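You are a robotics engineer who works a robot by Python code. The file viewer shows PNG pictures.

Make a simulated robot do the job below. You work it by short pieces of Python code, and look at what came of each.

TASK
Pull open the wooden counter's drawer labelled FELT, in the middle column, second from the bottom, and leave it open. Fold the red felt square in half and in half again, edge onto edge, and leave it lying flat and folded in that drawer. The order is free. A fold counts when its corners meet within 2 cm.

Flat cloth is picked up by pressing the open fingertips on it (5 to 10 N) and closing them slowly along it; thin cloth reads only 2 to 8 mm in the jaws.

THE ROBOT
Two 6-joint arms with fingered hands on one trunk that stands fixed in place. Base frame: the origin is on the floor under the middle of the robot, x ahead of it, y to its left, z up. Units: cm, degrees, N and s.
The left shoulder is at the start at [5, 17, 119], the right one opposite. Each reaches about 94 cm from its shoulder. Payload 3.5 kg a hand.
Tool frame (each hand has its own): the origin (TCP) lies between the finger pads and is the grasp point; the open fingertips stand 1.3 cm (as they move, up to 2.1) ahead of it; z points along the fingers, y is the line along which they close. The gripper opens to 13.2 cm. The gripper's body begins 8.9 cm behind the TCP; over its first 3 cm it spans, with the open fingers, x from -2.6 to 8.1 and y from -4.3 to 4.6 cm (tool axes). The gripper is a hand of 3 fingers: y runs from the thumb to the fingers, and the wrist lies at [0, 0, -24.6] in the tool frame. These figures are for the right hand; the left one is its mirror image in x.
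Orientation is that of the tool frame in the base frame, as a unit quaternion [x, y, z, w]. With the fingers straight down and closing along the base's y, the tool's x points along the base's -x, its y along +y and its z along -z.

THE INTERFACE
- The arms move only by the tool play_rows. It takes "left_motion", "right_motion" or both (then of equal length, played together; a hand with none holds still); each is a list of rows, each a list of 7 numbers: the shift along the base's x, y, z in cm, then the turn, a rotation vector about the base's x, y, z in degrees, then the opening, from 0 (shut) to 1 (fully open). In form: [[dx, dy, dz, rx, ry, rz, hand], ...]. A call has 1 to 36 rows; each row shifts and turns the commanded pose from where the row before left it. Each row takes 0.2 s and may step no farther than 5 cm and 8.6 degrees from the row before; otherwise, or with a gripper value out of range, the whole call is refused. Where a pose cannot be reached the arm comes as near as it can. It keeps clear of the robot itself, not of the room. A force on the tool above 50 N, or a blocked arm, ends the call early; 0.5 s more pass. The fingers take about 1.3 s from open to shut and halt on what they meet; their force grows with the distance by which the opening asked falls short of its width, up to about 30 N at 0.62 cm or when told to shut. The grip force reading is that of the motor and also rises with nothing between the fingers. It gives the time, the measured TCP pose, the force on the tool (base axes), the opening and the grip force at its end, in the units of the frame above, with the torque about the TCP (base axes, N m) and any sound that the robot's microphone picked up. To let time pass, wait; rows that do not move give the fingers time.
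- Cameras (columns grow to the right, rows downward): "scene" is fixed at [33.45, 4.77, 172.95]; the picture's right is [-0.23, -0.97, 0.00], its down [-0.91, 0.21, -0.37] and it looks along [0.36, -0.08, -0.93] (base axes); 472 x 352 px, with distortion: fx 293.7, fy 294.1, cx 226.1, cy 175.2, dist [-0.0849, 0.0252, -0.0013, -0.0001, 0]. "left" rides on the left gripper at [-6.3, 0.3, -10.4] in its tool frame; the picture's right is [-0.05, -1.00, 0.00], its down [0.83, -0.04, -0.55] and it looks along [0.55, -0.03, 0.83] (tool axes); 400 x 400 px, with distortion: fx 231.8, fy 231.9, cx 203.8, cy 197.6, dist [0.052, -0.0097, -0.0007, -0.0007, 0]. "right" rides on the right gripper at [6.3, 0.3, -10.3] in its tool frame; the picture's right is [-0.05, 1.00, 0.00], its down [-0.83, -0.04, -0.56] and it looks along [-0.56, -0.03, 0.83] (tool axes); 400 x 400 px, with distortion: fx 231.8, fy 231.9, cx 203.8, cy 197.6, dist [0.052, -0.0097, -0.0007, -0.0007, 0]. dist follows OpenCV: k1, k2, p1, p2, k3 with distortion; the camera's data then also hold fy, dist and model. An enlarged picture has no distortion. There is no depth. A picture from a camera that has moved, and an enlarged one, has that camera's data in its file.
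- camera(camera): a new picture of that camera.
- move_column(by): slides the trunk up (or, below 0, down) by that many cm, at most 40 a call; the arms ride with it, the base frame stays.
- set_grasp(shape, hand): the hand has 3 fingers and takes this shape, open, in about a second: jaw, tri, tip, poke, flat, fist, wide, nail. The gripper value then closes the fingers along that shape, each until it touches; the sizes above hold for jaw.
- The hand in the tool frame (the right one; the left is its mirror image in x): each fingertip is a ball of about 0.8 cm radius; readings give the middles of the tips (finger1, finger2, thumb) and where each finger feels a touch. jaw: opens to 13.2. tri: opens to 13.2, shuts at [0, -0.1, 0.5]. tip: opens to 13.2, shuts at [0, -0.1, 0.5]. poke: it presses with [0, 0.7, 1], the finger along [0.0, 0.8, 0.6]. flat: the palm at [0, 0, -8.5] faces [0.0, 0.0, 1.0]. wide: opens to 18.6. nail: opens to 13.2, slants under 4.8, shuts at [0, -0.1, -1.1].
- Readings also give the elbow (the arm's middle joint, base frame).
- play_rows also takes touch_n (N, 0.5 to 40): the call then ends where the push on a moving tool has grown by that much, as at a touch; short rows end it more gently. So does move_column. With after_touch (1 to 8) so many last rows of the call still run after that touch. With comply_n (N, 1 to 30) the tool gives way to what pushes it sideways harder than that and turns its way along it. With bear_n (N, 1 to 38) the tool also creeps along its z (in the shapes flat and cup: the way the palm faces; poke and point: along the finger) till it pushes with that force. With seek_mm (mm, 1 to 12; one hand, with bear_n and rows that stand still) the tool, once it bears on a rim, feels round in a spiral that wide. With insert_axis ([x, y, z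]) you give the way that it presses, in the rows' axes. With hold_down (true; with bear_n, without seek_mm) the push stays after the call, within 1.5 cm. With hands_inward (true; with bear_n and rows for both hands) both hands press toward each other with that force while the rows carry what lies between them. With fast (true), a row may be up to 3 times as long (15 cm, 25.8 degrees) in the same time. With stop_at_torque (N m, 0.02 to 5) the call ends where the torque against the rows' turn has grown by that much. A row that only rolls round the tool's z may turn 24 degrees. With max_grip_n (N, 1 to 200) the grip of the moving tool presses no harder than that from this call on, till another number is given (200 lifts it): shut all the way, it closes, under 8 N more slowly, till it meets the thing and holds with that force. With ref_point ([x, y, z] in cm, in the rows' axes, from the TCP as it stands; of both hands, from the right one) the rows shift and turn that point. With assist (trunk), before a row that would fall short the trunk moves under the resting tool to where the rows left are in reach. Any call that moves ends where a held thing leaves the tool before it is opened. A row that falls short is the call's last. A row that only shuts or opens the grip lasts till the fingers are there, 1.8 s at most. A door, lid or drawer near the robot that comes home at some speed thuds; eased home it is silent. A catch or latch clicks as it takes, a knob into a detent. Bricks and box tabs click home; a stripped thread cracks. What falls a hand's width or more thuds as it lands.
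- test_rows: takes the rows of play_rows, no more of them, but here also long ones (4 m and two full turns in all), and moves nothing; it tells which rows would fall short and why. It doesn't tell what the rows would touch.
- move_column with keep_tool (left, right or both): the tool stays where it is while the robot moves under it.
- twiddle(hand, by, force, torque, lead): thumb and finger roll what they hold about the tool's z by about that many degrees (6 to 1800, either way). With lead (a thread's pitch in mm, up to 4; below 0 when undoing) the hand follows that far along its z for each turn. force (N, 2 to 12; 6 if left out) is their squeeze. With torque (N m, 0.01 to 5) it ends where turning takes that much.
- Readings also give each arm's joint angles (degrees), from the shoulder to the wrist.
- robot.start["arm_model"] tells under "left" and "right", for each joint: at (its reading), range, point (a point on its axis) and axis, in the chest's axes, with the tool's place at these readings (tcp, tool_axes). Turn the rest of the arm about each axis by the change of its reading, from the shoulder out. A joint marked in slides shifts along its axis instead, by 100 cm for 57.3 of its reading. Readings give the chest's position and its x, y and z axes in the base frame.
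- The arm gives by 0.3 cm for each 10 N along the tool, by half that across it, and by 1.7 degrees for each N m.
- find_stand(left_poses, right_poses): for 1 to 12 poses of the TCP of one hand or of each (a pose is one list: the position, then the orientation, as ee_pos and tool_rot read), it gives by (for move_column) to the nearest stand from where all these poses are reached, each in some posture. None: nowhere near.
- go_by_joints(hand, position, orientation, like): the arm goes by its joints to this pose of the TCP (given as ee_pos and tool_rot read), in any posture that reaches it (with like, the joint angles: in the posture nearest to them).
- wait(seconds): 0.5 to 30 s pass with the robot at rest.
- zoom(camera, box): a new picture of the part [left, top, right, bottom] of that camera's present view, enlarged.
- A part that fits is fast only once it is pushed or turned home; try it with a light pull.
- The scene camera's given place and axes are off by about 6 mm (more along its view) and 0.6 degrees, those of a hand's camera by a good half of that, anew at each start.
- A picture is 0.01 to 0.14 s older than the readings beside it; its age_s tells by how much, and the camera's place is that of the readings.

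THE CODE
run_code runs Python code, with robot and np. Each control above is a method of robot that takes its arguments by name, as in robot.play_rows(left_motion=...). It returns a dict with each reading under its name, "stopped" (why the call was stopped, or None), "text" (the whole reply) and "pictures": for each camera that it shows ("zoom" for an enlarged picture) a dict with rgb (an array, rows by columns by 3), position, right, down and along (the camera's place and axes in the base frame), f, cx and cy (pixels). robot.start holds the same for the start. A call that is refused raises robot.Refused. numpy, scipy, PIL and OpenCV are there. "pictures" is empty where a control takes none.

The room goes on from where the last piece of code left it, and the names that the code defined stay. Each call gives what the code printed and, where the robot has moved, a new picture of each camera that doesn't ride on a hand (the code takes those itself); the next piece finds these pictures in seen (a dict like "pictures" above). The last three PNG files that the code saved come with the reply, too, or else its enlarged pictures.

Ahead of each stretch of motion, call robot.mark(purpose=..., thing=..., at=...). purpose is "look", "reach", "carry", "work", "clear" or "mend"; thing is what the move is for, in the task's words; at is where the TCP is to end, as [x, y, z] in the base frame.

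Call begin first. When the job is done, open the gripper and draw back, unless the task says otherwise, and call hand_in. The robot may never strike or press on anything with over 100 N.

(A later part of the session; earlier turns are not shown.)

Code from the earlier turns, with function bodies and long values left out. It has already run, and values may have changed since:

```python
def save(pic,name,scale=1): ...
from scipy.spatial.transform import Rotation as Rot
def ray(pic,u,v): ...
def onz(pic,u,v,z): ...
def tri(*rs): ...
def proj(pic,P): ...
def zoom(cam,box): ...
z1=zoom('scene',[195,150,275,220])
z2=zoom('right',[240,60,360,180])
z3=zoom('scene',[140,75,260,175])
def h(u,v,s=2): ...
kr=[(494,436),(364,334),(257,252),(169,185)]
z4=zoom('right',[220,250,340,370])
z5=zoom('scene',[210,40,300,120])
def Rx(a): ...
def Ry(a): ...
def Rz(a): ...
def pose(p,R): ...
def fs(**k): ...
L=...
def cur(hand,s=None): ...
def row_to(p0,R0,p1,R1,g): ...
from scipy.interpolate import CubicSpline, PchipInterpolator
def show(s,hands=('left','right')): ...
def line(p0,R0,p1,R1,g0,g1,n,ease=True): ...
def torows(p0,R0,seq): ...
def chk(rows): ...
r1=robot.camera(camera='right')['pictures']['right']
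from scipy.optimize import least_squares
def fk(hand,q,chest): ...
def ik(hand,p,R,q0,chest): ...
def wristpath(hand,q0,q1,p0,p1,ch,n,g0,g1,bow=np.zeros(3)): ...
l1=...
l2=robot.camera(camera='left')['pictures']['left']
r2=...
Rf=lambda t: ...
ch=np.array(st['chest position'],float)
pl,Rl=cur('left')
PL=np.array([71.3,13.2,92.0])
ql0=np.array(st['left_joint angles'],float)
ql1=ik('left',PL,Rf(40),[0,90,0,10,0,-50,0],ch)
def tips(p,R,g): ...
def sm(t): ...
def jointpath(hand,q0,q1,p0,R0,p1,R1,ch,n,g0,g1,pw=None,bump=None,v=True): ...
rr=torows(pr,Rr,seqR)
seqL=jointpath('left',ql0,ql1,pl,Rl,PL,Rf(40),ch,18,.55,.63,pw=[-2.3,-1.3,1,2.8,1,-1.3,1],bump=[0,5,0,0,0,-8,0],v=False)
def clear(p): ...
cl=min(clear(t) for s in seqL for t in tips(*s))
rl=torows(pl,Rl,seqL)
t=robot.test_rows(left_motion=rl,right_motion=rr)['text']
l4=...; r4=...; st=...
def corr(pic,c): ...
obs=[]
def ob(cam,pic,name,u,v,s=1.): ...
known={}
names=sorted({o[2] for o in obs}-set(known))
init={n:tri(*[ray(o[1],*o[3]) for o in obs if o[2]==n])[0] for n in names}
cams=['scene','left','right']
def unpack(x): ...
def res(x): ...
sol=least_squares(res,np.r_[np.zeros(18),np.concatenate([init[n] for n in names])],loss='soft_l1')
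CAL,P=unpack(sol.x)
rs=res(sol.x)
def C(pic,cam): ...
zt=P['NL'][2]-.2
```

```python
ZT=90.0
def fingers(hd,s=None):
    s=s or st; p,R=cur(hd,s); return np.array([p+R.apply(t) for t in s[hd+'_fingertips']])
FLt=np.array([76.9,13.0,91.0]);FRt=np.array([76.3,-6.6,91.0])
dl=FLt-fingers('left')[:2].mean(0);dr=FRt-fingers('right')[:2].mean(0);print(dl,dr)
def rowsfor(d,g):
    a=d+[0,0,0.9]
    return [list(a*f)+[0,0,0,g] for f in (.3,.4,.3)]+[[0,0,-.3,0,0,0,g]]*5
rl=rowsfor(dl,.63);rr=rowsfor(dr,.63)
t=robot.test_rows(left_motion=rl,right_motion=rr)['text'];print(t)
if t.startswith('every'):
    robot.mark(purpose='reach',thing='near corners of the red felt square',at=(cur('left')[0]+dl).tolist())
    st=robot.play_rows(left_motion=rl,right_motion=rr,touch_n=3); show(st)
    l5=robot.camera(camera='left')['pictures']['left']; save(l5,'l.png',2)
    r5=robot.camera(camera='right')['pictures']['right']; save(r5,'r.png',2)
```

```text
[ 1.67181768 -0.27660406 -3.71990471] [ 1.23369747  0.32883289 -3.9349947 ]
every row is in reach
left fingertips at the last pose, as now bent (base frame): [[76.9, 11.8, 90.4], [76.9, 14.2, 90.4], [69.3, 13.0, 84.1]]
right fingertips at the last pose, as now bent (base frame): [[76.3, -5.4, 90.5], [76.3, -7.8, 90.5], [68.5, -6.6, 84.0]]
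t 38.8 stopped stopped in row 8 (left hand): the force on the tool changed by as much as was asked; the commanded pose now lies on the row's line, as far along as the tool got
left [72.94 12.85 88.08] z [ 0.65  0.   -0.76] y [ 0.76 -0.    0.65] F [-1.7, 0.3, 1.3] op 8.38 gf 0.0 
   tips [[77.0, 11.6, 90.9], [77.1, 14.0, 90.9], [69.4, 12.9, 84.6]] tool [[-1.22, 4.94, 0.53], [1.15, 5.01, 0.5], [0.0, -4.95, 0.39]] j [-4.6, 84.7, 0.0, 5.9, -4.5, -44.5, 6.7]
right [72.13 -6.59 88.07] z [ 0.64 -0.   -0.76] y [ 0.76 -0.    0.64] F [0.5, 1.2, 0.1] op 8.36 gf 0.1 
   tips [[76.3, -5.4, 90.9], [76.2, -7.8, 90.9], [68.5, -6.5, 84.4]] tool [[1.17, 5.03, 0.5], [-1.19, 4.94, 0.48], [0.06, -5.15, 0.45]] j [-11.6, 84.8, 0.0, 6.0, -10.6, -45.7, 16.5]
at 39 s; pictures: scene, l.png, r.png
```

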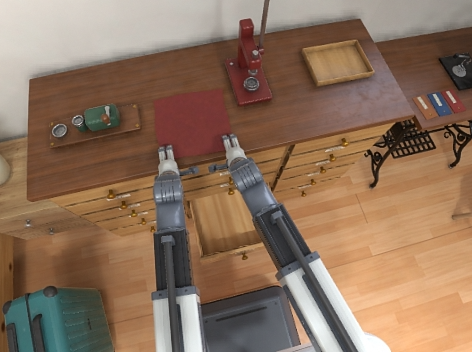

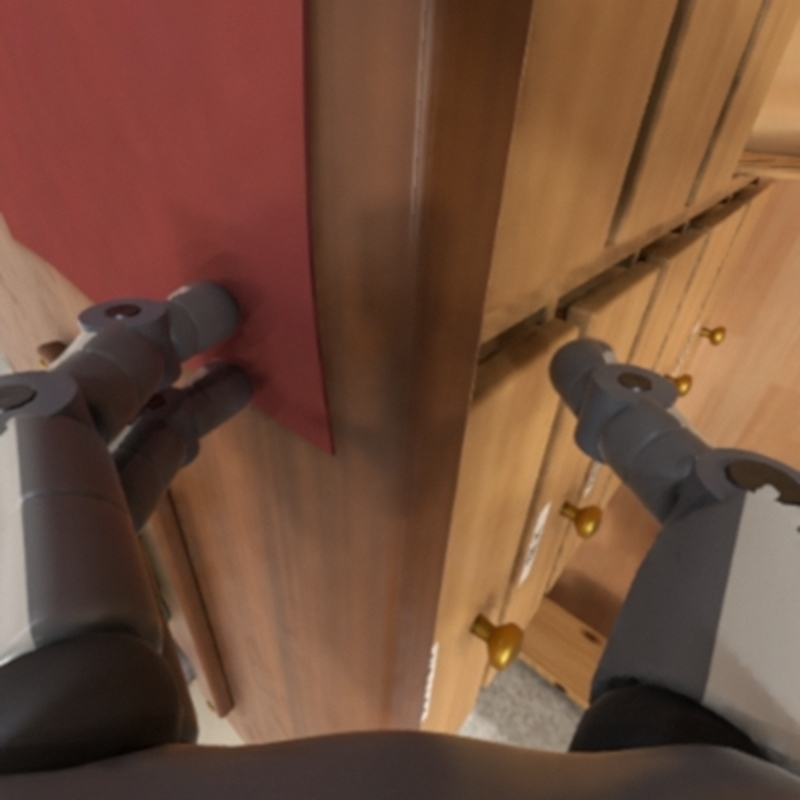

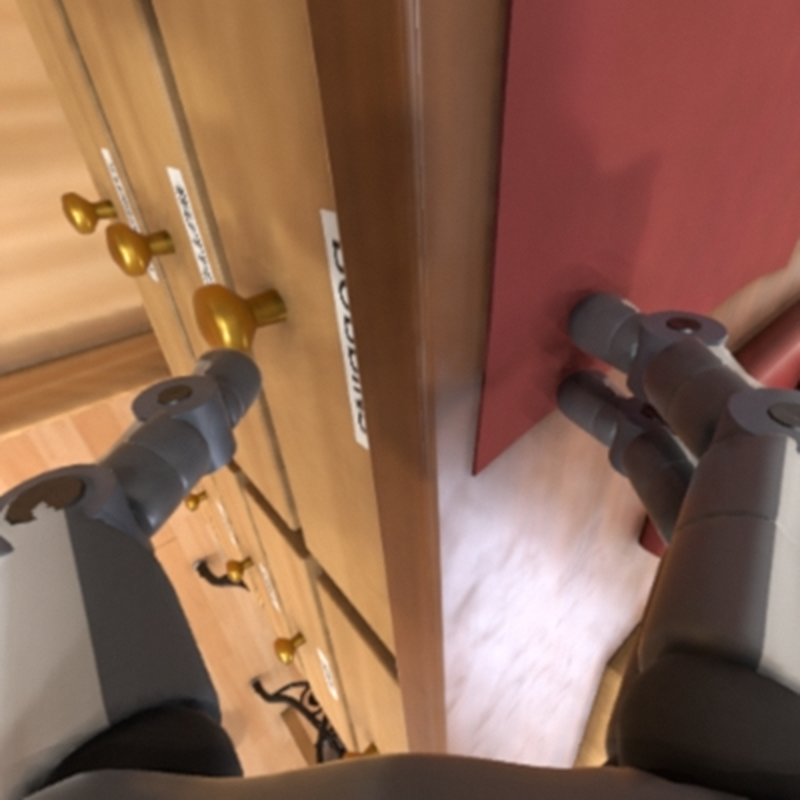

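```python
robot.mark(purpose='work',thing='red felt square',at=[67.6,12.9,88.0])
steps=[0,0,0,0,.2,.4,.5,.5,.5,.4]
rl=[[-d*1.12,0,0,0,0,0,.63] for d in steps]; rr=[[-d,0,0,0,0,0,.63] for d in steps]
try:
    st=robot.play_rows(left_motion=rl,right_motion=rr,bear_n=4,insert_axis=[0,0,-1]); show(st); print(st['text'][:300])
except robot.Refused as e: print('refused',e)
def pics(zbox=[130,75,270,200]):
    global L,Rr_,Z
    L=robot.camera(camera='left')['pictures']['left']; save(L,'l.png',2)
    Rr_=robot.camera(camera='right')['pictures']['right']; save(Rr_,'r.png',2)
    Z=zoom('scene',zbox); save(Z,'z.png',2)
pics()
```

```text
t 41.3 stopped None
left [70.13 13.06 88.16] z [ 0.65  0.   -0.76] y [ 0.76 -0.    0.65] F [1.2, -1.1, 4.3] op 8.28 gf 0.1 
   tips [[74.2, 11.8, 91.0], [74.2, 14.3, 90.9], [66.6, 13.1, 84.7]] tool [[-1.22, 4.94, 0.53], [1.28, 4.87, 0.55], [0.0, -4.95, 0.39]] j [-4.8, 84.2, 0.0, 4.3, -4.7, -43.9, 7.0]
right [69.67 -6.53 88.1 ] z [ 0.65 -0.   -0.76] y [ 0.76 -0.    0.65] F [1.0, 0.6, 5.2] op 8.44 gf 0.0 
   tips [[73.8, -5.4, 91.0], [73.7, -7.7, 90.9], [66.0, -6.5, 84.4]] tool [[1.17, 5.03, 0.5], [-1.19, 4.94, 0.48], [0.06, -5.15, 0.45]] j [-12.1, 84.3, 0.0, 4.6, -11.2, -45.1, 17.3]
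clock: 41.3
left_ee_pos: [70.13, 13.06, 88.16]
left_tool_rot: [0.664, 0.663, 0.246, 0.243]
left_contact_force: [1.2, -1.1, 4.3]
left_ft_torque: [0.03, -0.17, -0.05]
left_opening: 8.28
left_grasp_force: 0.1
left_shape: jaw
left_fingertips: [[-1.22, 4.94, 0.53], [1.28, 4.87, 0.55], [0.0, -4.95, 0.39]]
at 41 s; pictures: scene, l.png, r.png, z.png
```

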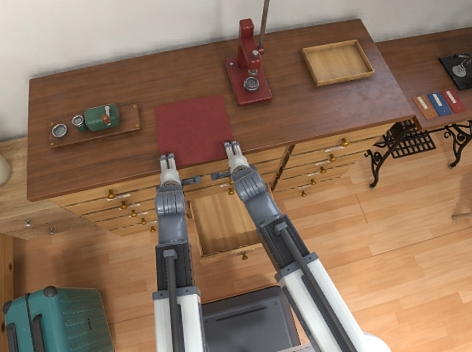

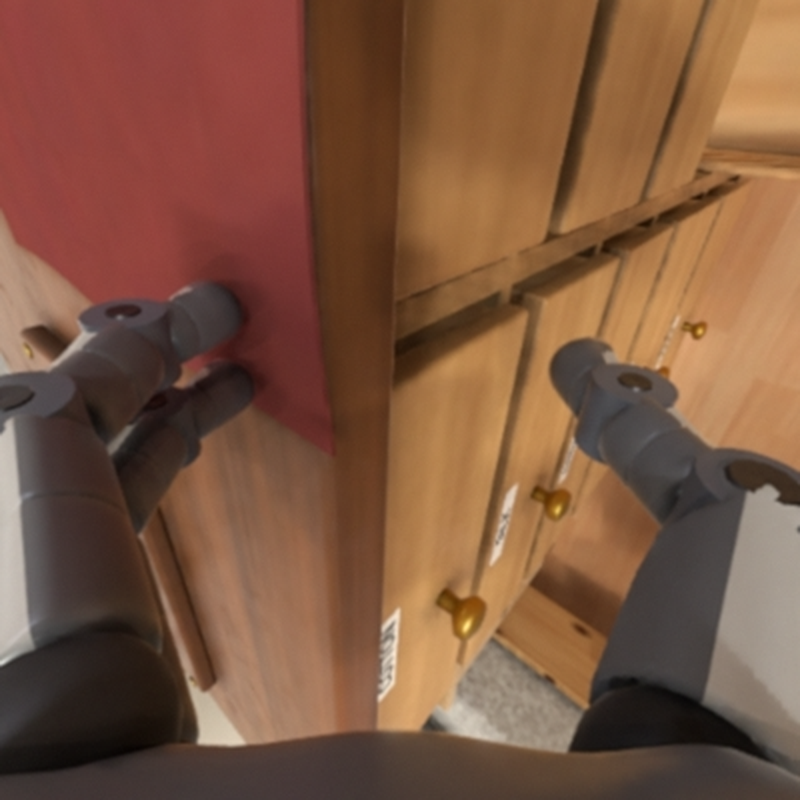

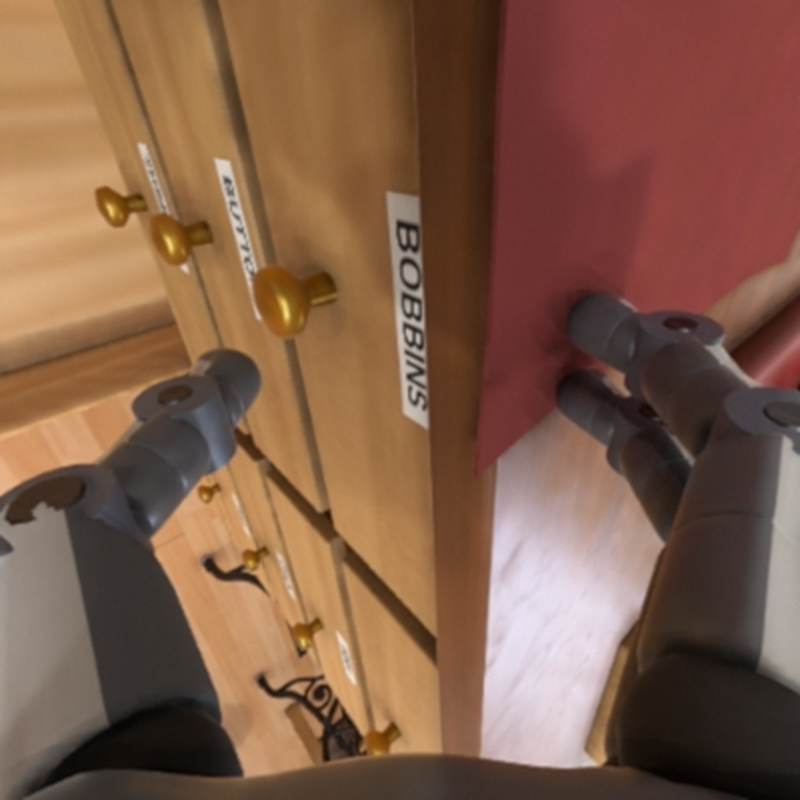

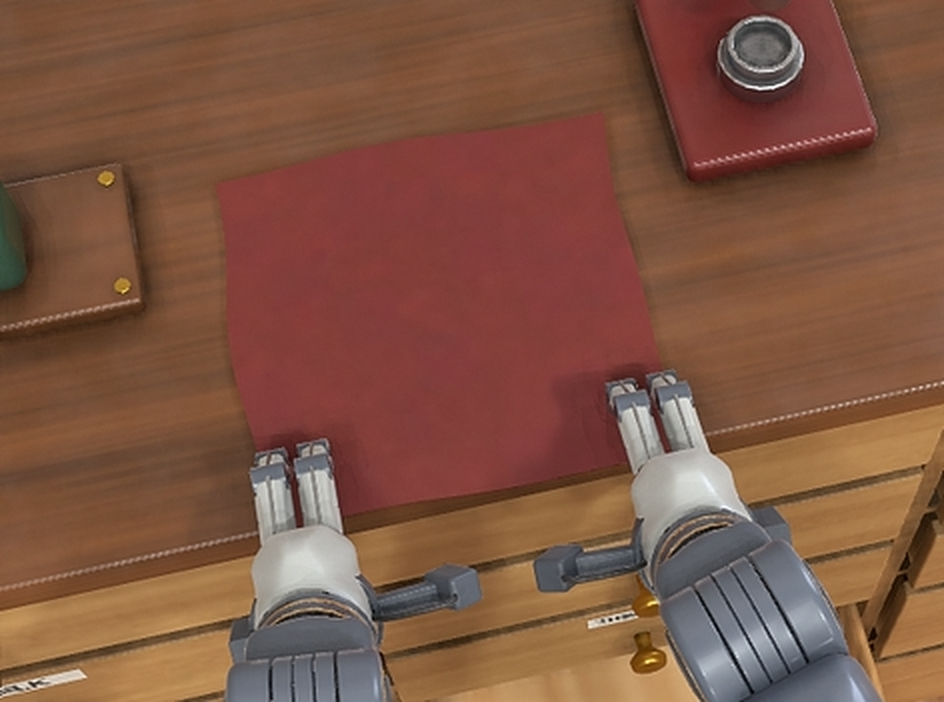

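```python
steps=[.2,.4,.5,.5,.35,.2]
rl=[[-d*1.17,0,0,0,0,0,.63] for d in steps]; rr=[[-d,0,0,0,0,0,.63] for d in steps]
st=robot.play_rows(left_motion=rl,right_motion=rr,bear_n=4,insert_axis=[0,0,-1]); show(st)
pics()
```

```text
t 43.0 stopped None
left [67.48 12.93 88.13] z [ 0.65  0.   -0.76] y [ 0.76 -0.    0.65] F [0.6, -0.7, 3.9] op 8.29 gf 0.0 
   tips [[71.5, 11.8, 90.9], [71.5, 14.2, 90.9], [63.8, 12.9, 84.5]] tool [[-1.18, 4.88, 0.48], [1.28, 4.87, 0.55], [-0.03, -5.14, 0.41]] j [-5.1, 84.0, 0.0, 2.8, -5.1, -43.8, 7.6]
right [67.52 -6.66 88.25] z [ 0.65 -0.   -0.76] y [ 0.76 -0.    0.65] F [0.3, 0.4, 4.6] op 8.24 gf 0.1 
   tips [[71.7, -5.4, 91.0], [71.6, -7.8, 91.0], [63.9, -6.6, 84.6]] tool [[1.23, 4.95, 0.56], [-1.18, 4.91, 0.5], [0.06, -5.15, 0.45]] j [-12.6, 84.2, 0.0, 3.4, -11.6, -45.1, 18.0]
at 43 s; pictures: scene, l.png, r.png, z.png
```

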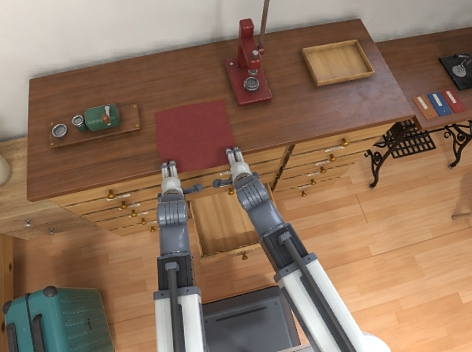

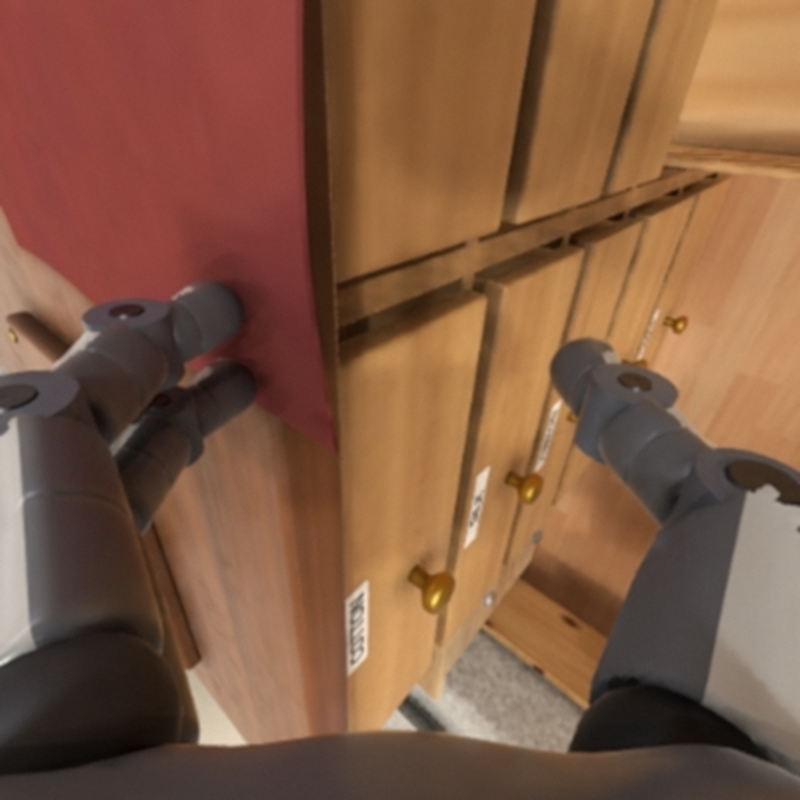

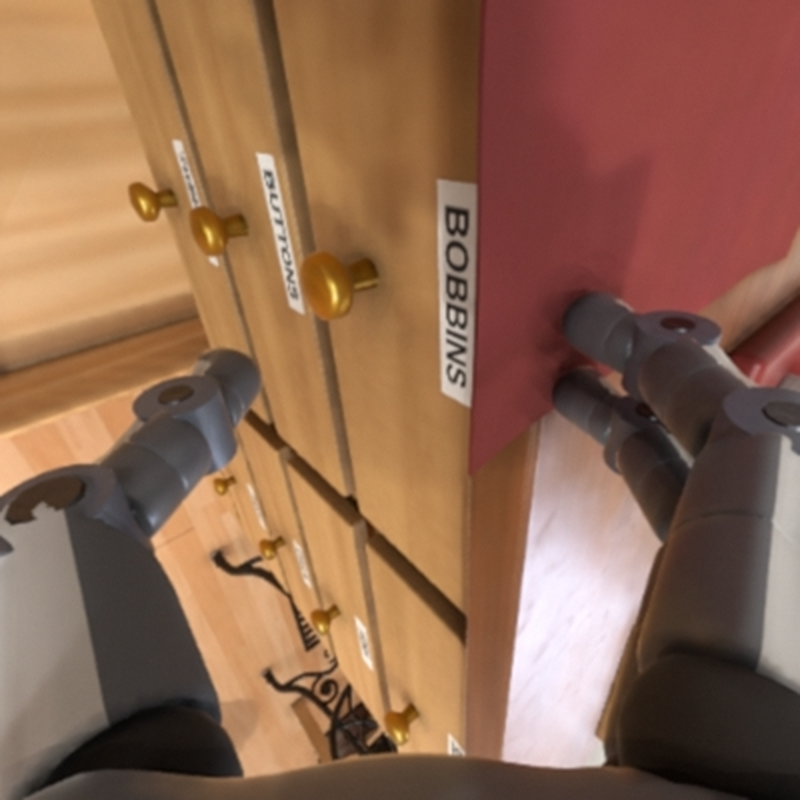

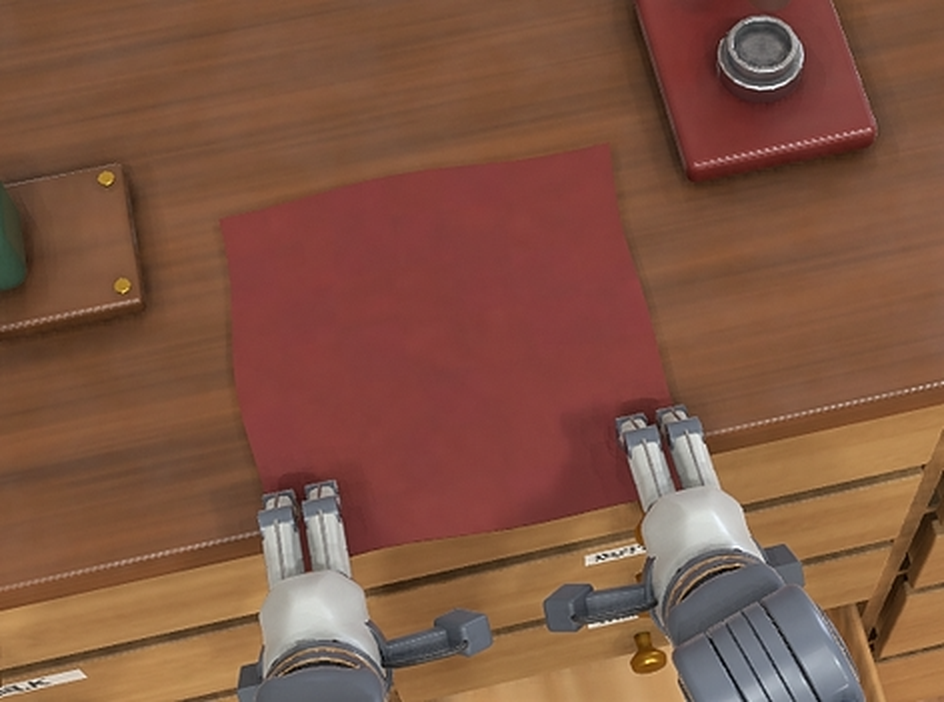

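```python
def fromfinger(F,R,g): return np.array(F,float)-R.apply([0,.8+6.6*g,.5])
def fromthumb(T,R,g): return np.array(T,float)-R.apply([0,-.9-6.6*g,.4])
plan=[(71.55,91.35,41,.62),(71.55,91.4,43,.54),(71.55,91.4,46,.44),(71.55,91.4,49,.33),(71.55,91.4,51,.23),(71.5,91.4,52,.15),(71.0,91.35,52,.09),(70.55,91.15,52,.04),(70.25,90.95,52,0.0),(70.25,90.95,52,0)]
out={}
for hd,y in (('left',12.95),('right',-6.65)):
    seq=[(fromfinger([x,y,z],Rf(t),g),Rf(t),g) for x,z,t,g in plan]
    out[hd]=torows(*cur(hd),seq); chk(out[hd])
print([tips(*s)[2,[0,2]].round(1).tolist() for s in seq])
t=robot.test_rows(left_motion=out['left'],right_motion=out['right'])['text'];print(t)
if t.startswith('every'):
    robot.mark(purpose='reach',thing='near corners of the red felt square',at=[69.4,12.95,90.6])
    st=robot.play_rows(left_motion=out['left'],right_motion=out['right'],max_grip_n=15); show(st)
    pics()
```

```text
10 rows; max step 0.72 3.0
10 rows; max step 0.72 3.0
[[64.0, 84.9], [65.0, 85.5], [66.3, 86.1], [67.5, 86.9], [68.5, 87.8], [69.2, 88.6], [69.1, 89.1], [69.1, 89.5], [69.1, 89.7], [69.1, 89.7]]
every row is in reach
left fingertips at the last pose, as now bent (base frame): [[72.9, 11.8, 94.0], [72.9, 14.2, 94.0], [66.6, 13.0, 86.2]]
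right fingertips at the last pose, as now bent (base frame): [[72.8, -5.3, 93.9], [72.9, -7.7, 93.8], [66.5, -6.5, 86.1]]
t 45.8 stopped None
left [69.44 12.99 90.57] z [ 0.79 -0.   -0.62] y [ 0.62 -0.    0.79] F [0.4, 0.0, 4.5] op 0.0 gf 0.0 
   tips [[70.7, 11.7, 91.1], [70.6, 14.2, 90.8], [69.3, 12.9, 89.4]] tool [[-1.24, 1.14, 0.66], [1.21, 0.91, 0.74], [-0.06, -0.96, 0.6]] j [-5.0, 82.4, 0.0, 2.1, -7.1, -30.9, 9.1]
right [69.26 -6.53 90.39] z [ 0.78  0.   -0.62] y [0.62 0.   0.78] F [-2.0, 0.7, 2.4] op 0.0 gf 0.1 
   tips [[70.4, -5.2, 90.6], [70.3, -7.7, 90.5], [69.2, -6.5, 89.5]] tool [[1.28, 0.9, 0.79], [-1.22, 0.75, 0.72], [0.03, -0.71, 0.54]] j [-13.1, 82.5, 0.0, 2.6, -18.7, -33.2, 23.9]
at 47 s; pictures: scene, l.png, r.png, z.png
```

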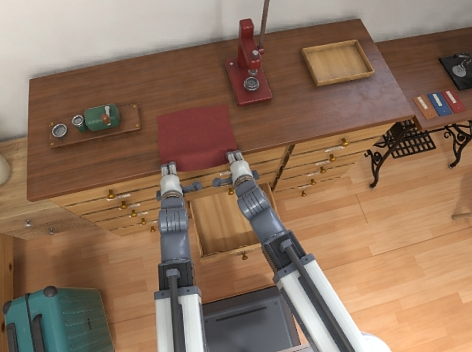

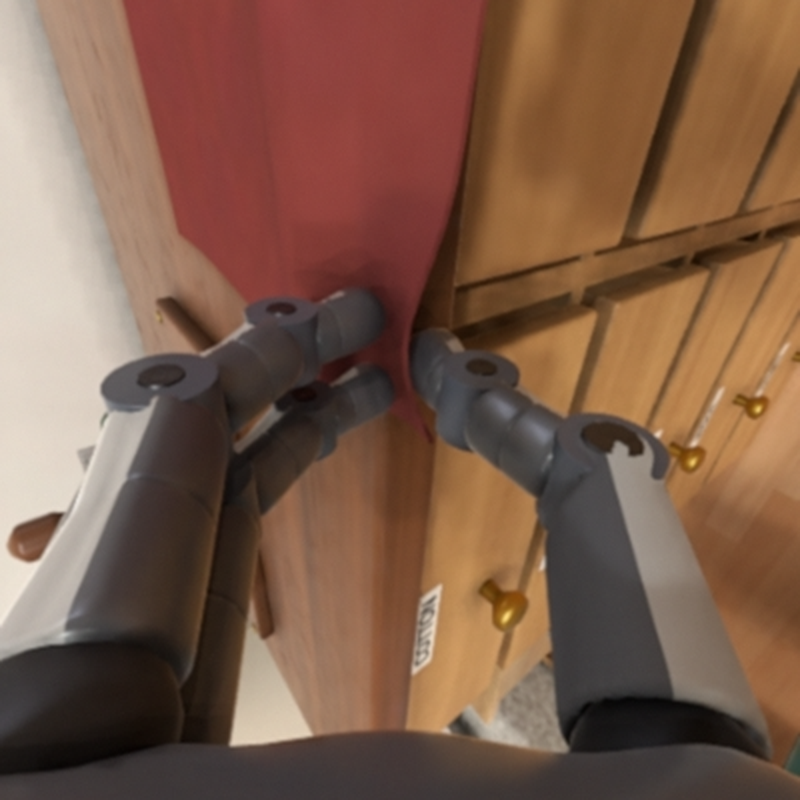

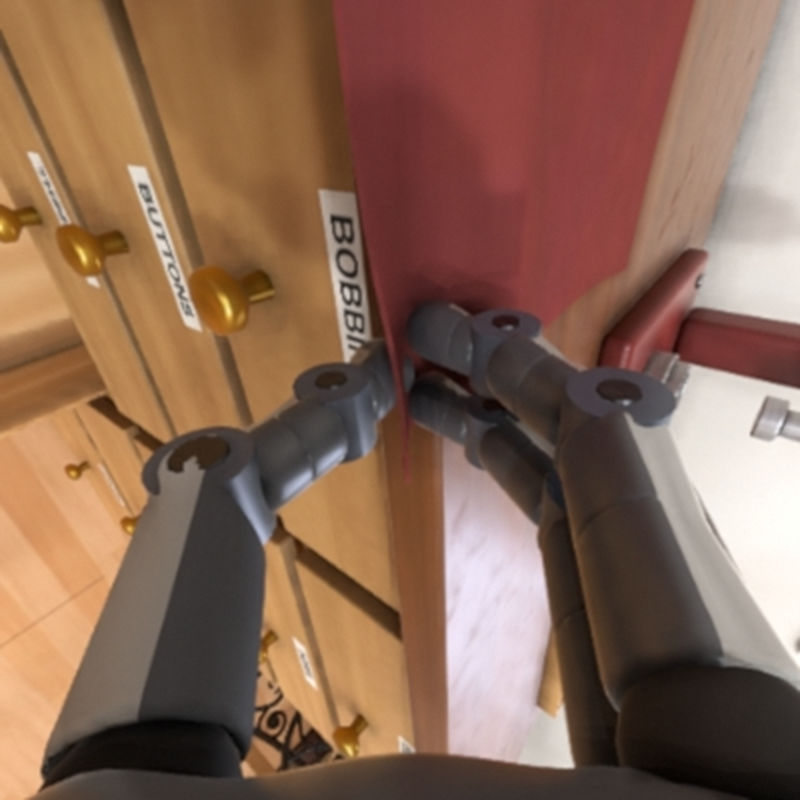

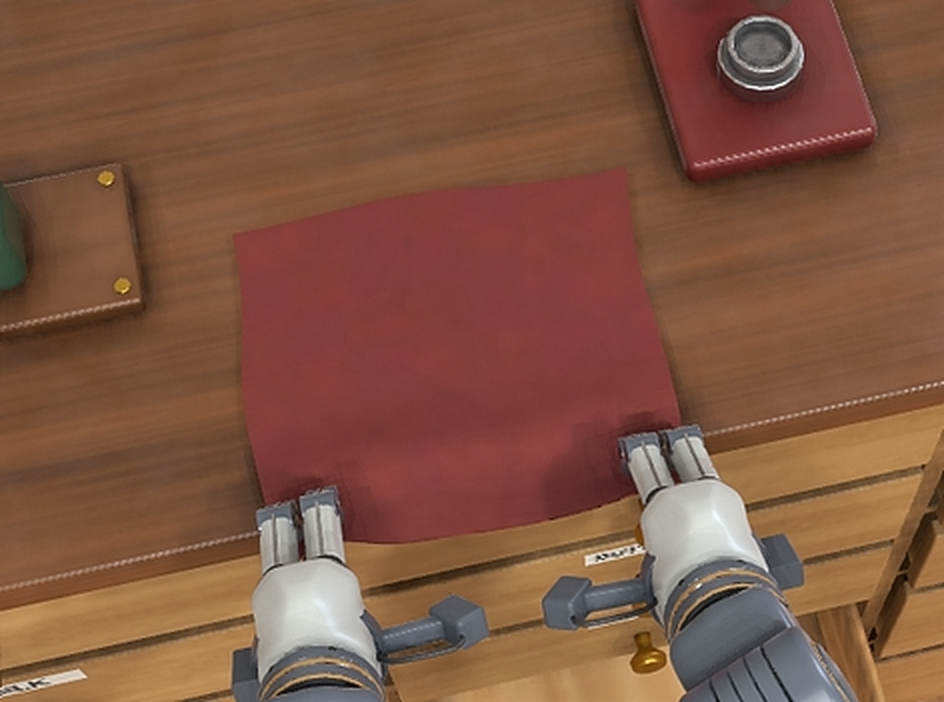

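```python
a=zoom('left',[150,120,260,230]); save(a,'a.png',2)
b=zoom('right',[150,130,270,250]); save(b,'b.png',2)
print(st['text'])
```

```text
clock: 45.8
left_ee_pos: [69.44, 12.99, 90.57]
left_tool_rot: [0.637, 0.635, 0.308, 0.31]
left_contact_force: [0.4, 0.0, 4.5]
left_ft_torque: [-0.02, -0.05, 0.0]
left_opening: 0.0
left_grasp_force: 0.0
left_shape: jaw
left_fingertips: [[-1.24, 1.14, 0.66], [1.21, 0.91, 0.74], [-0.06, -0.96, 0.6]]
left_joint angles: [-5.0, 82.4, 0.0, 2.1, -7.1, -30.9, 9.1]
left_elbow: [40.28, 13.94, 107.13]
right_ee_pos: [69.26, -6.53, 90.39]
right_tool_rot: [0.636, 0.638, 0.308, 0.307]
right_contact_force: [-2.0, 0.7, 2.4]
right_ft_torque: [0.01, -0.02, 0.01]
right_opening: 0.0
right_grasp_force: 0.1
right_shape: jaw
right_fingertips: [[1.28, 0.9, 0.79], [-1.22, 0.75, 0.72], [0.03, -0.71, 0.54]]
right_joint angles: [-13.1, 82.5, 0.0, 2.6, -18.7, -33.2, 23.9]
right_elbow: [40.37, -8.76, 107.25]
left joints allow a turn about the tool's z of: [180.0, -160.0]
right joints allow a turn about the tool's z of: [150.0, -190.0]
trunk travel left (down, up): [-60.4, 10.6]
chest position: [0.13, -0.07, 111.87]
chest axes: [[1.0, 0.0, -0.0003], [0.0, 1.0, 0.0], [0.0003, 0.0, 1.0]]
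at 48 s; pictures: a.png, b.png
```

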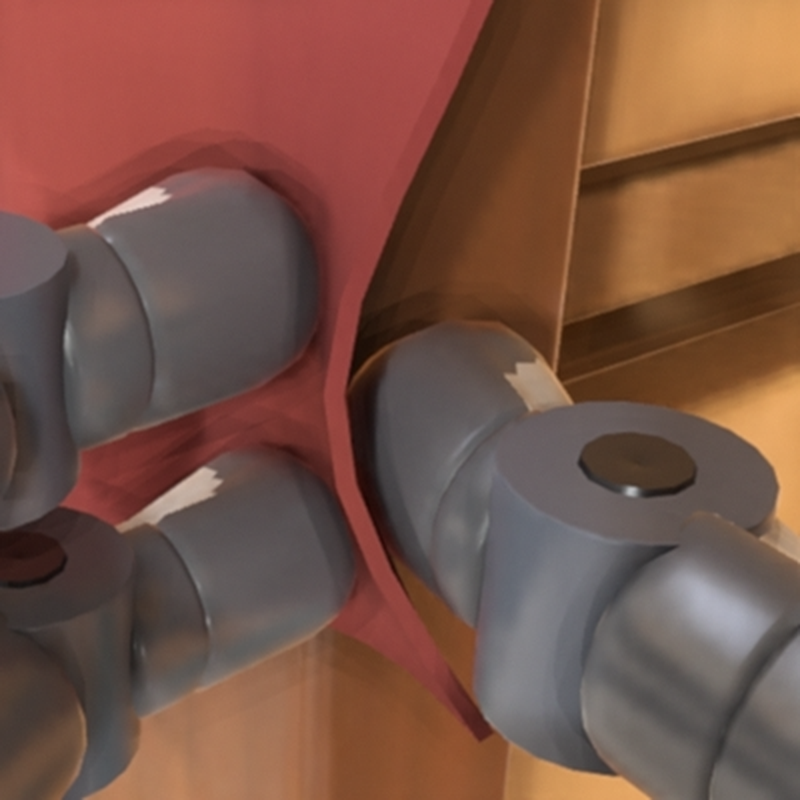

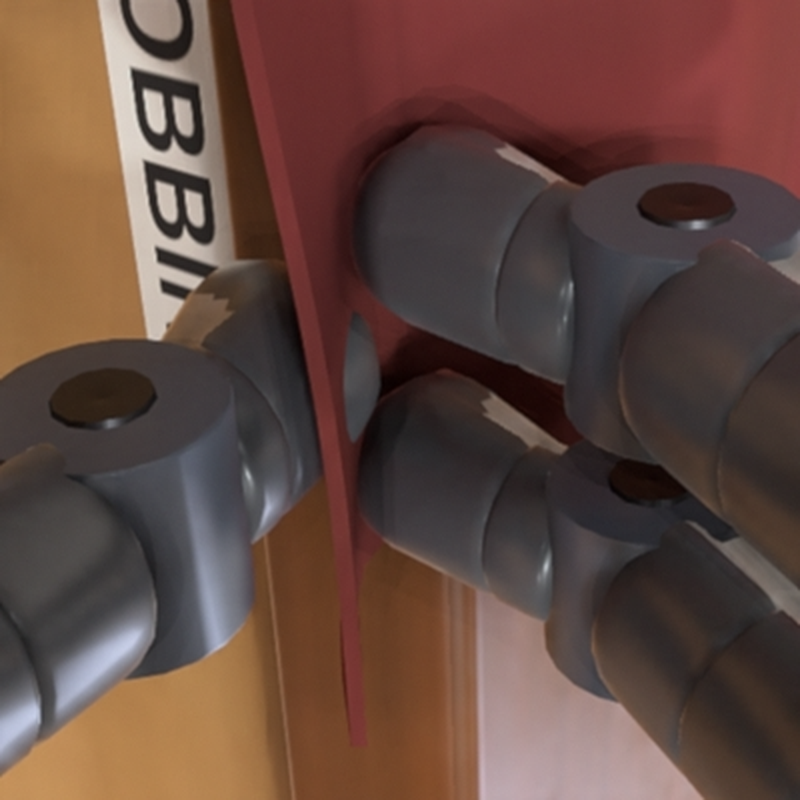

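```python
def felt_far(Z,uvs): return [onz(C(Z,'scene'),*h(*uv),ZT+.15).round(2) for uv in uvs]
print(felt_far(Z,[(234,234),(626,169)]))
robot.mark(purpose='work',thing='red felt square: first fold',at=[82,12.9,92])
rows=[[-.1,0,.4,0,0,0,0],[-.4,0,.7,0,0,0,0],[-.7,0,.8,0,0,0,0],[-.8,0,.7,0,0,0,0],[-.6,0,.4,0,0,0,0]]
st=robot.play_rows(left_motion=rows,right_motion=rows); show(st)
pics()
```

```text
[array([90.64, 14.34, 90.15]), array([89.67, -9.63, 90.15])]
t 49.2 stopped None
left [66.87 12.89 93.59] z [ 0.78 -0.   -0.62] y [ 0.62 -0.    0.78] F [1.2, -0.3, 0.1] op 0.0 gf 14.9 
   tips [[67.8, 11.7, 93.9], [67.9, 14.1, 93.8], [66.8, 12.9, 92.9]] tool [[-1.2, 0.82, 0.56], [1.18, 0.82, 0.67], [0.05, -0.62, 0.34]] j [-5.4, 86.1, 0.0, 0.4, -7.1, -34.8, 9.1]
right [66.72 -6.58 93.35] z [ 0.78  0.   -0.62] y [0.62 0.   0.78] F [-0.3, 1.1, 0.2] op 0.0 gf 15.2 
   tips [[67.6, -5.5, 93.5], [67.6, -7.7, 93.4], [66.6, -6.5, 92.5]] tool [[1.12, 0.7, 0.61], [-1.16, 0.6, 0.62], [0.07, -0.74, 0.48]] j [-13.7, 86.0, 0.0, 1.0, -17.9, -36.6, 23.1]
at 49 s; pictures: scene, l.png, r.png, z.png
```

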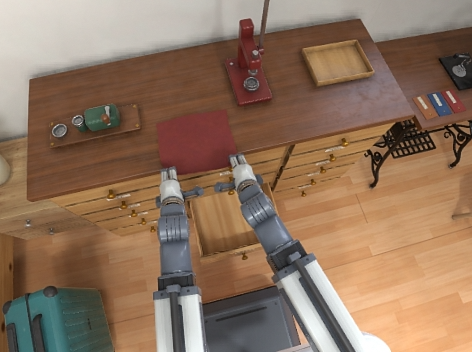

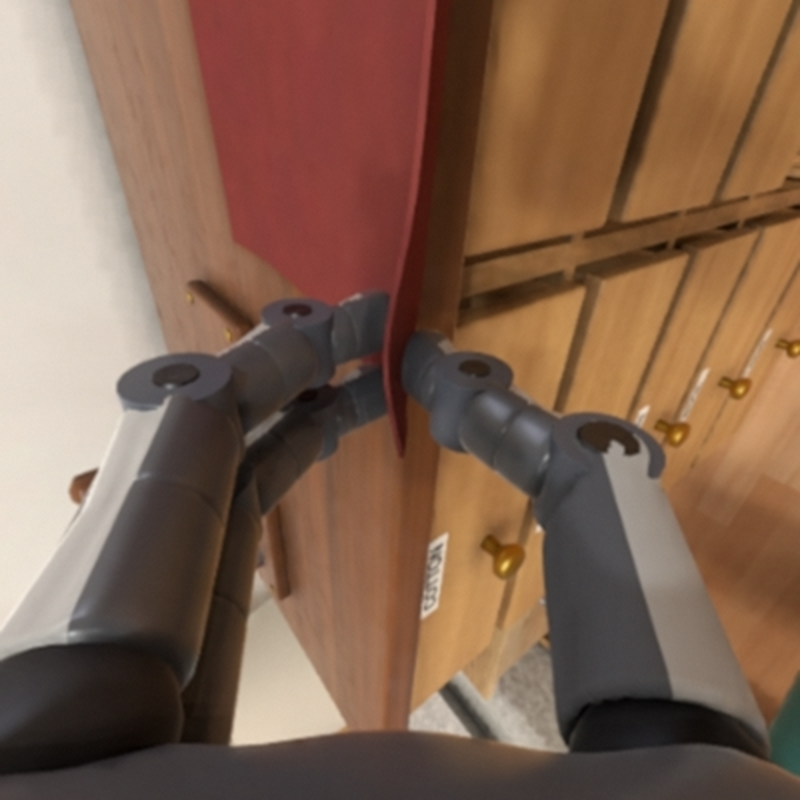

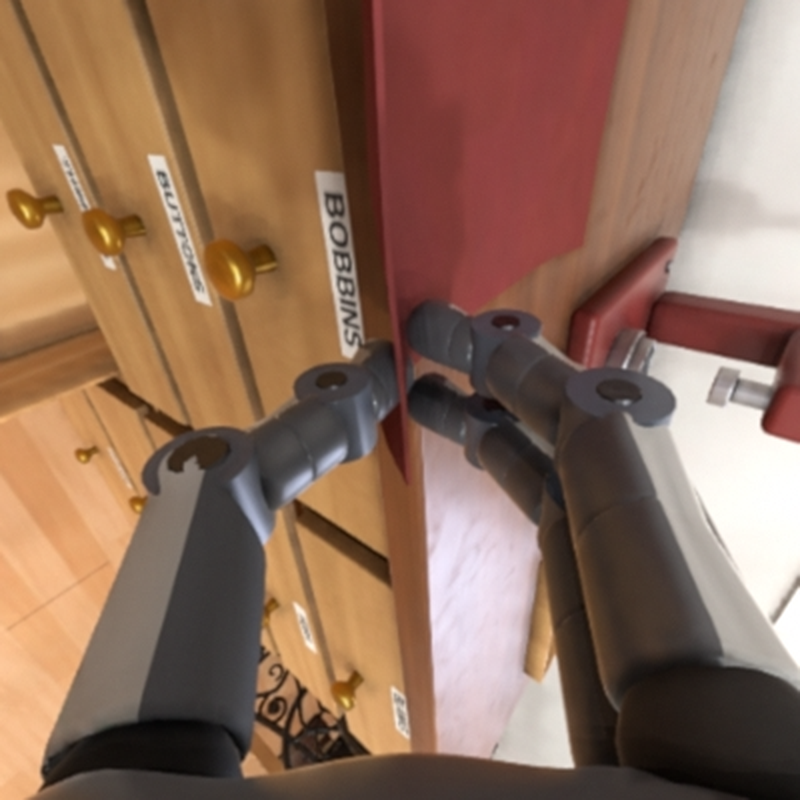

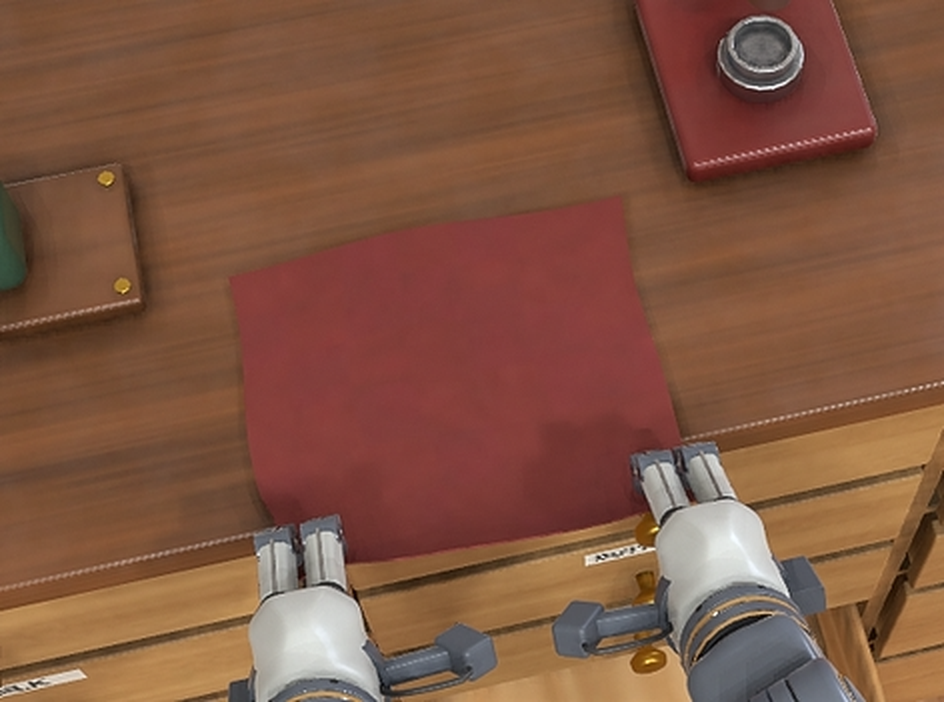

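```python
print(felt_far(Z,[(230,277),(622,197)]))
def spline(p0,R0,g0,way,n):
    """way: list of (pos,Rot,g); smooth path through them in n rows"""
    Ps=np.array([p0]+[w[0] for w in way],float); Rs=[R0]+[w[1] for w in way]; gs=[g0]+[w[2] for w in way]
    d=[max(np.linalg.norm(Ps[i+1]-Ps[i]),(Rs[i+1]*Rs[i].inv()).magnitude()*57.3/3.5,.05) for i in range(len(way))]
    s=np.r_[0,np.cumsum(d)]; s/=s[-1]
    rv=np.array([(R*R0.inv()).as_rotvec() for R in Rs])
    f=PchipInterpolator(s,np.c_[Ps,rv,gs]) if len(way)>1 else (lambda t:(1-t)*np.r_[Ps[0],rv[0],gs[0]]+t*np.r_[Ps[1],rv[1],gs[1]])
    out=[]
    for t in np.linspace(0,1,n+1)[1:]:
        v=f(sm(t)); out.append((v[:3],Rot.from_rotvec(v[3:6])*R0,float(np.clip(v[6],0,1))))
    return out
out={}
for hd,y,dx in (('left',12.6,0),('right',-6.95,-.1)):
    p,R=cur(hd)
    seq=spline(p,R,0,[([66.5+dx,y+.15,97],Rf(37),0),([67+dx,y,100.3],Rf(22),0),([68.6+dx,y,102],Rf(10),0)],14)
    out[hd]=torows(p,R,seq); chk(out[hd])
t=robot.test_rows(left_motion=out['left'],right_motion=out['right'])['text'];print(t)
if t.startswith('every'):
    st=robot.play_rows(left_motion=out['left'],right_motion=out['right']); show(st)
    pics()
```

```text
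[array([87.74, 15.02, 90.15]), array([87.77, -8.92, 90.15])]
14 rows; max step 0.85 3.56
14 rows; max step 0.84 3.54
every row is in reach
left fingertips at the last pose, as now bent (base frame): [[69.5, 11.5, 101.5], [69.5, 13.9, 101.4], [68.1, 12.7, 101.3]]
right fingertips at the last pose, as now bent (base frame): [[69.4, -5.7, 101.5], [69.3, -8.1, 101.5], [67.9, -6.9, 101.4]]
t 52.6 stopped None
left [ 68.58  12.6  101.93] z [ 0.18  0.   -0.98] y [ 0.98 -0.    0.18] F [-0.1, -0.9, -0.4] op 0.0 gf 14.6 
   tips [[69.6, 11.4, 101.5], [69.5, 13.8, 101.4], [68.1, 12.6, 101.4]] tool [[-1.21, 0.92, 0.6], [1.18, 0.82, 0.67], [0.01, -0.53, 0.45]] j [-4.3, 103.7, 0.0, 10.8, -0.8, -93.5, 4.1]
right [ 68.6   -6.78 102.06] z [ 0.18  0.   -0.98] y [0.98 0.   0.18] F [0.1, 1.6, 0.6] op 0.0 gf 15.2 
   tips [[69.4, -5.7, 101.6], [69.3, -7.9, 101.6], [68.0, -6.8, 101.5]] tool [[1.12, 0.7, 0.61], [-1.16, 0.6, 0.62], [-0.03, -0.65, 0.46]] j [-9.7, 103.6, 0.0, 11.3, -1.6, -93.4, 9.4]
at 54 s; pictures: scene, l.png, r.png, z.png
```

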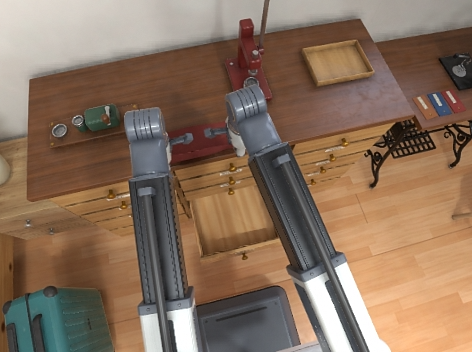

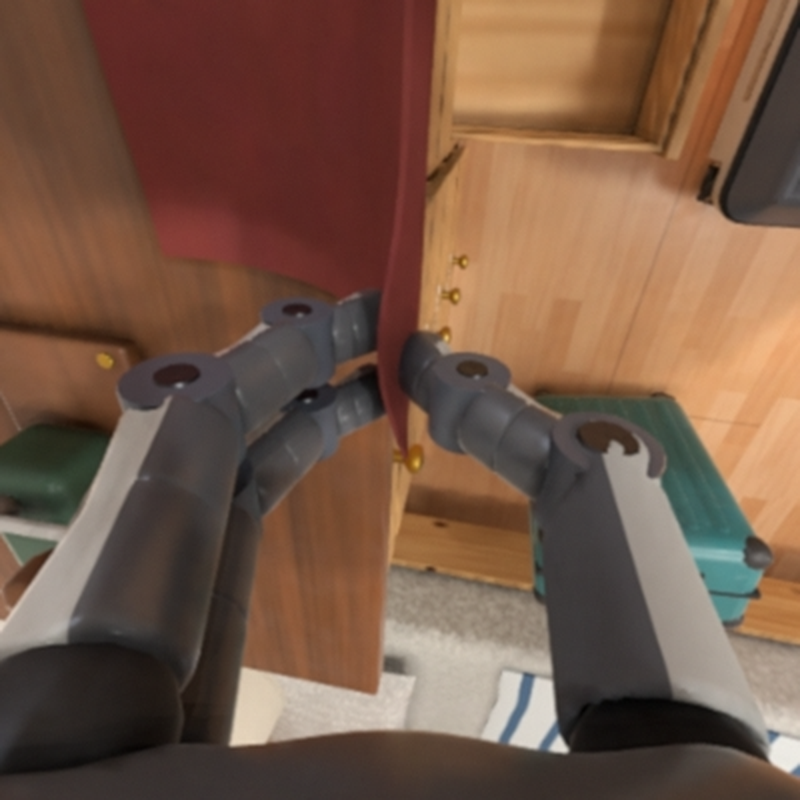

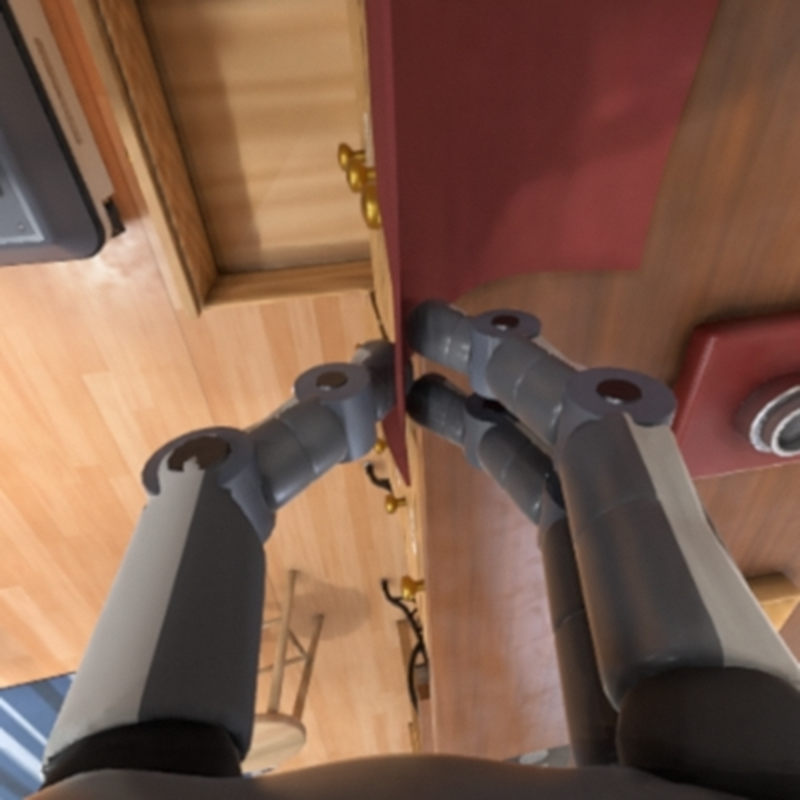

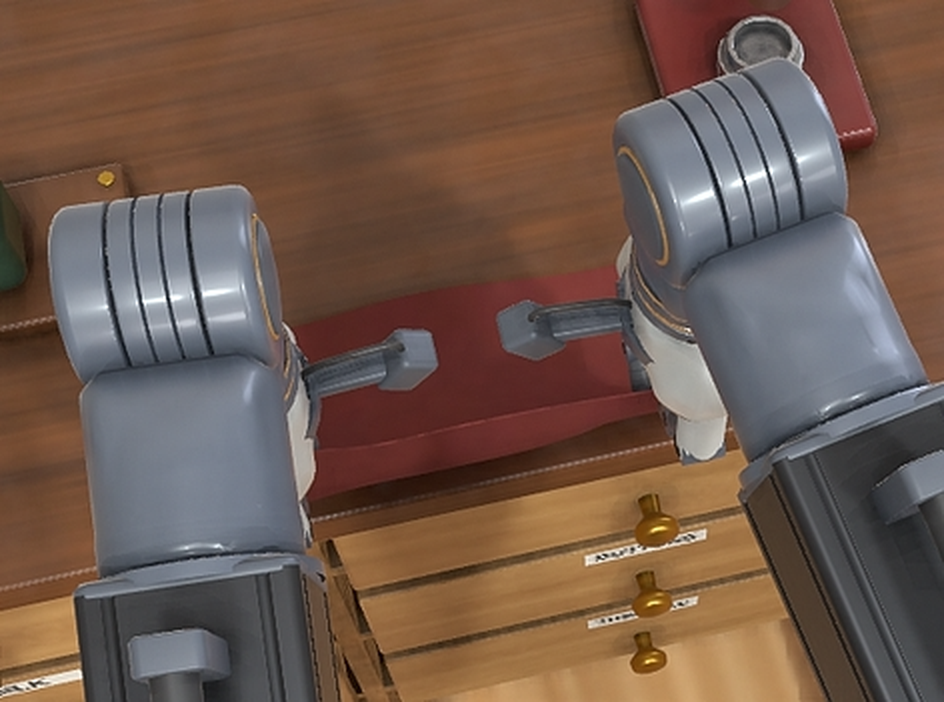

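```python
Lc,Rc,Zc=C(L,'left'),C(Rr_,'right'),C(Z,'scene')
print('FL',onz(Lc,*h(163,256),ZT+.15).round(2),'FR',onz(Rc,*h(641,268),ZT+.15).round(2))
print('far edge scene',[onz(Zc,*h(*uv),ZT+.15).round(2) for uv in [(300,325),(400,297),(500,281),(612,266)]])
print('far edge hand',[onz(Lc,*h(*uv),ZT+.15).round(2) for uv in [(83,0),(125,130)]],[onz(Rc,*h(*uv),ZT+.15).round(2) for uv in [(718,0),(675,130)]])
# held corner: on its ray, in tool coordinates
for hd,pic,uv in (('left',Lc,(405,458)),('right',Rc,(408,487))):
    p,R=cur(hd); o,d=ray(pic,*h(*uv))
    for s in (10,11,12,13): print(hd,s,R.inv().apply(o+s*d-p).round(2))
# top edge in scene at z
for zz in (103,103.5,104): print([onz(Zc,*h(*uv),zz).round(1) for uv in [(320,451),(470,420),(650,392)]])
```

```text
FL [83.62 14.75 90.15] FR [83.14 -9.16 90.15]
far edge scene [array([83.57, 11.52, 90.15]), array([84.06,  5.47, 90.15]), array([83.75, -0.5 , 90.15]), array([83.21, -7.2 , 90.15])]
far edge hand [array([84.21,  4.66, 90.15]), array([83.9 ,  9.07, 90.15])] [array([83.61,  1.55, 90.15]), array([83.15, -2.82, 90.15])]
left 10 [ 0.34 -0.09 -3.17]
left 11 [ 1.   -0.12 -2.42]
left 12 [ 1.66 -0.15 -1.67]
left 13 [ 2.32 -0.18 -0.92]
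right 10 [-0.33 -0.25 -3.42]
right 11 [-1.04 -0.29 -2.72]
right 12 [-1.74 -0.32 -2.01]
right 13 [-2.45 -0.36 -1.31]
[array([ 68.8,  10.7, 103. ]), array([ 68.7,   3.3, 103. ]), array([ 68.2,  -5.5, 103. ])]
[array([ 68.5,  10.7, 103.5]), array([ 68.5,   3.4, 103.5]), array([ 67.9,  -5.4, 103.5])]
[array([ 68.3,  10.6, 104. ]), array([ 68.2,   3.4, 104. ]), array([ 67.7,  -5.4, 104. ])]
at 54 s; pictures: none, as the robot has not moved
```

```python
out={}
for hd,y,dx in (('left',12.55,0.1),('right',-6.9,-.4)):
    p,R=cur(hd)
    seq=spline(p,R,0,[([72.3+dx,y,101.6],Rf(10),0),([75.8+dx,y,99.6],Rf(12),0),([78.6+dx,y,96],Rf(14),0)],12)
    out[hd]=torows(p,R,seq); chk(out[hd])
t=robot.test_rows(left_motion=out['left'],right_motion=out['right'])['text'];print(t)
if t.startswith('every'):
    st=robot.play_rows(left_motion=out['left'],right_motion=out['right']); show(st)
    pics()
```

```text
12 rows; max step 1.28 0.79
12 rows; max step 1.23 0.73
every row is in reach
left fingertips at the last pose, as now bent (base frame): [[79.6, 11.4, 95.5], [79.6, 13.8, 95.5], [78.3, 12.6, 95.4]]
right fingertips at the last pose, as now bent (base frame): [[79.0, -5.8, 95.5], [78.9, -8.2, 95.5], [77.6, -7.0, 95.3]]
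t 56.4 stopped None
left [78.64 12.68 95.77] z [ 0.24  0.   -0.97] y [ 0.97 -0.    0.24] F [0.1, -2.8, 0.0] op 0.0 gf 15.4 
   tips [[79.7, 11.5, 95.4], [79.6, 13.9, 95.3], [78.2, 12.7, 95.2]] tool [[-1.21, 0.92, 0.6], [1.18, 0.82, 0.67], [0.01, -0.53, 0.45]] j [-3.7, 96.8, 0.0, 15.0, -1.1, -83.0, 3.7]
right [78.2  -6.8  95.99] z [ 0.24 -0.01 -0.97] y [0.97 0.   0.24] F [0.1, 3.5, 0.5] op 0.0 gf 14.7 
   tips [[79.0, -5.7, 95.6], [78.9, -8.0, 95.5], [77.7, -6.8, 95.4]] tool [[1.12, 0.7, 0.61], [-1.16, 0.6, 0.62], [-0.03, -0.65, 0.46]] j [-8.6, 96.9, 0.0, 15.1, -2.2, -83.0, 8.5]
at 56 s; pictures: scene, l.png, r.png, z.png
```

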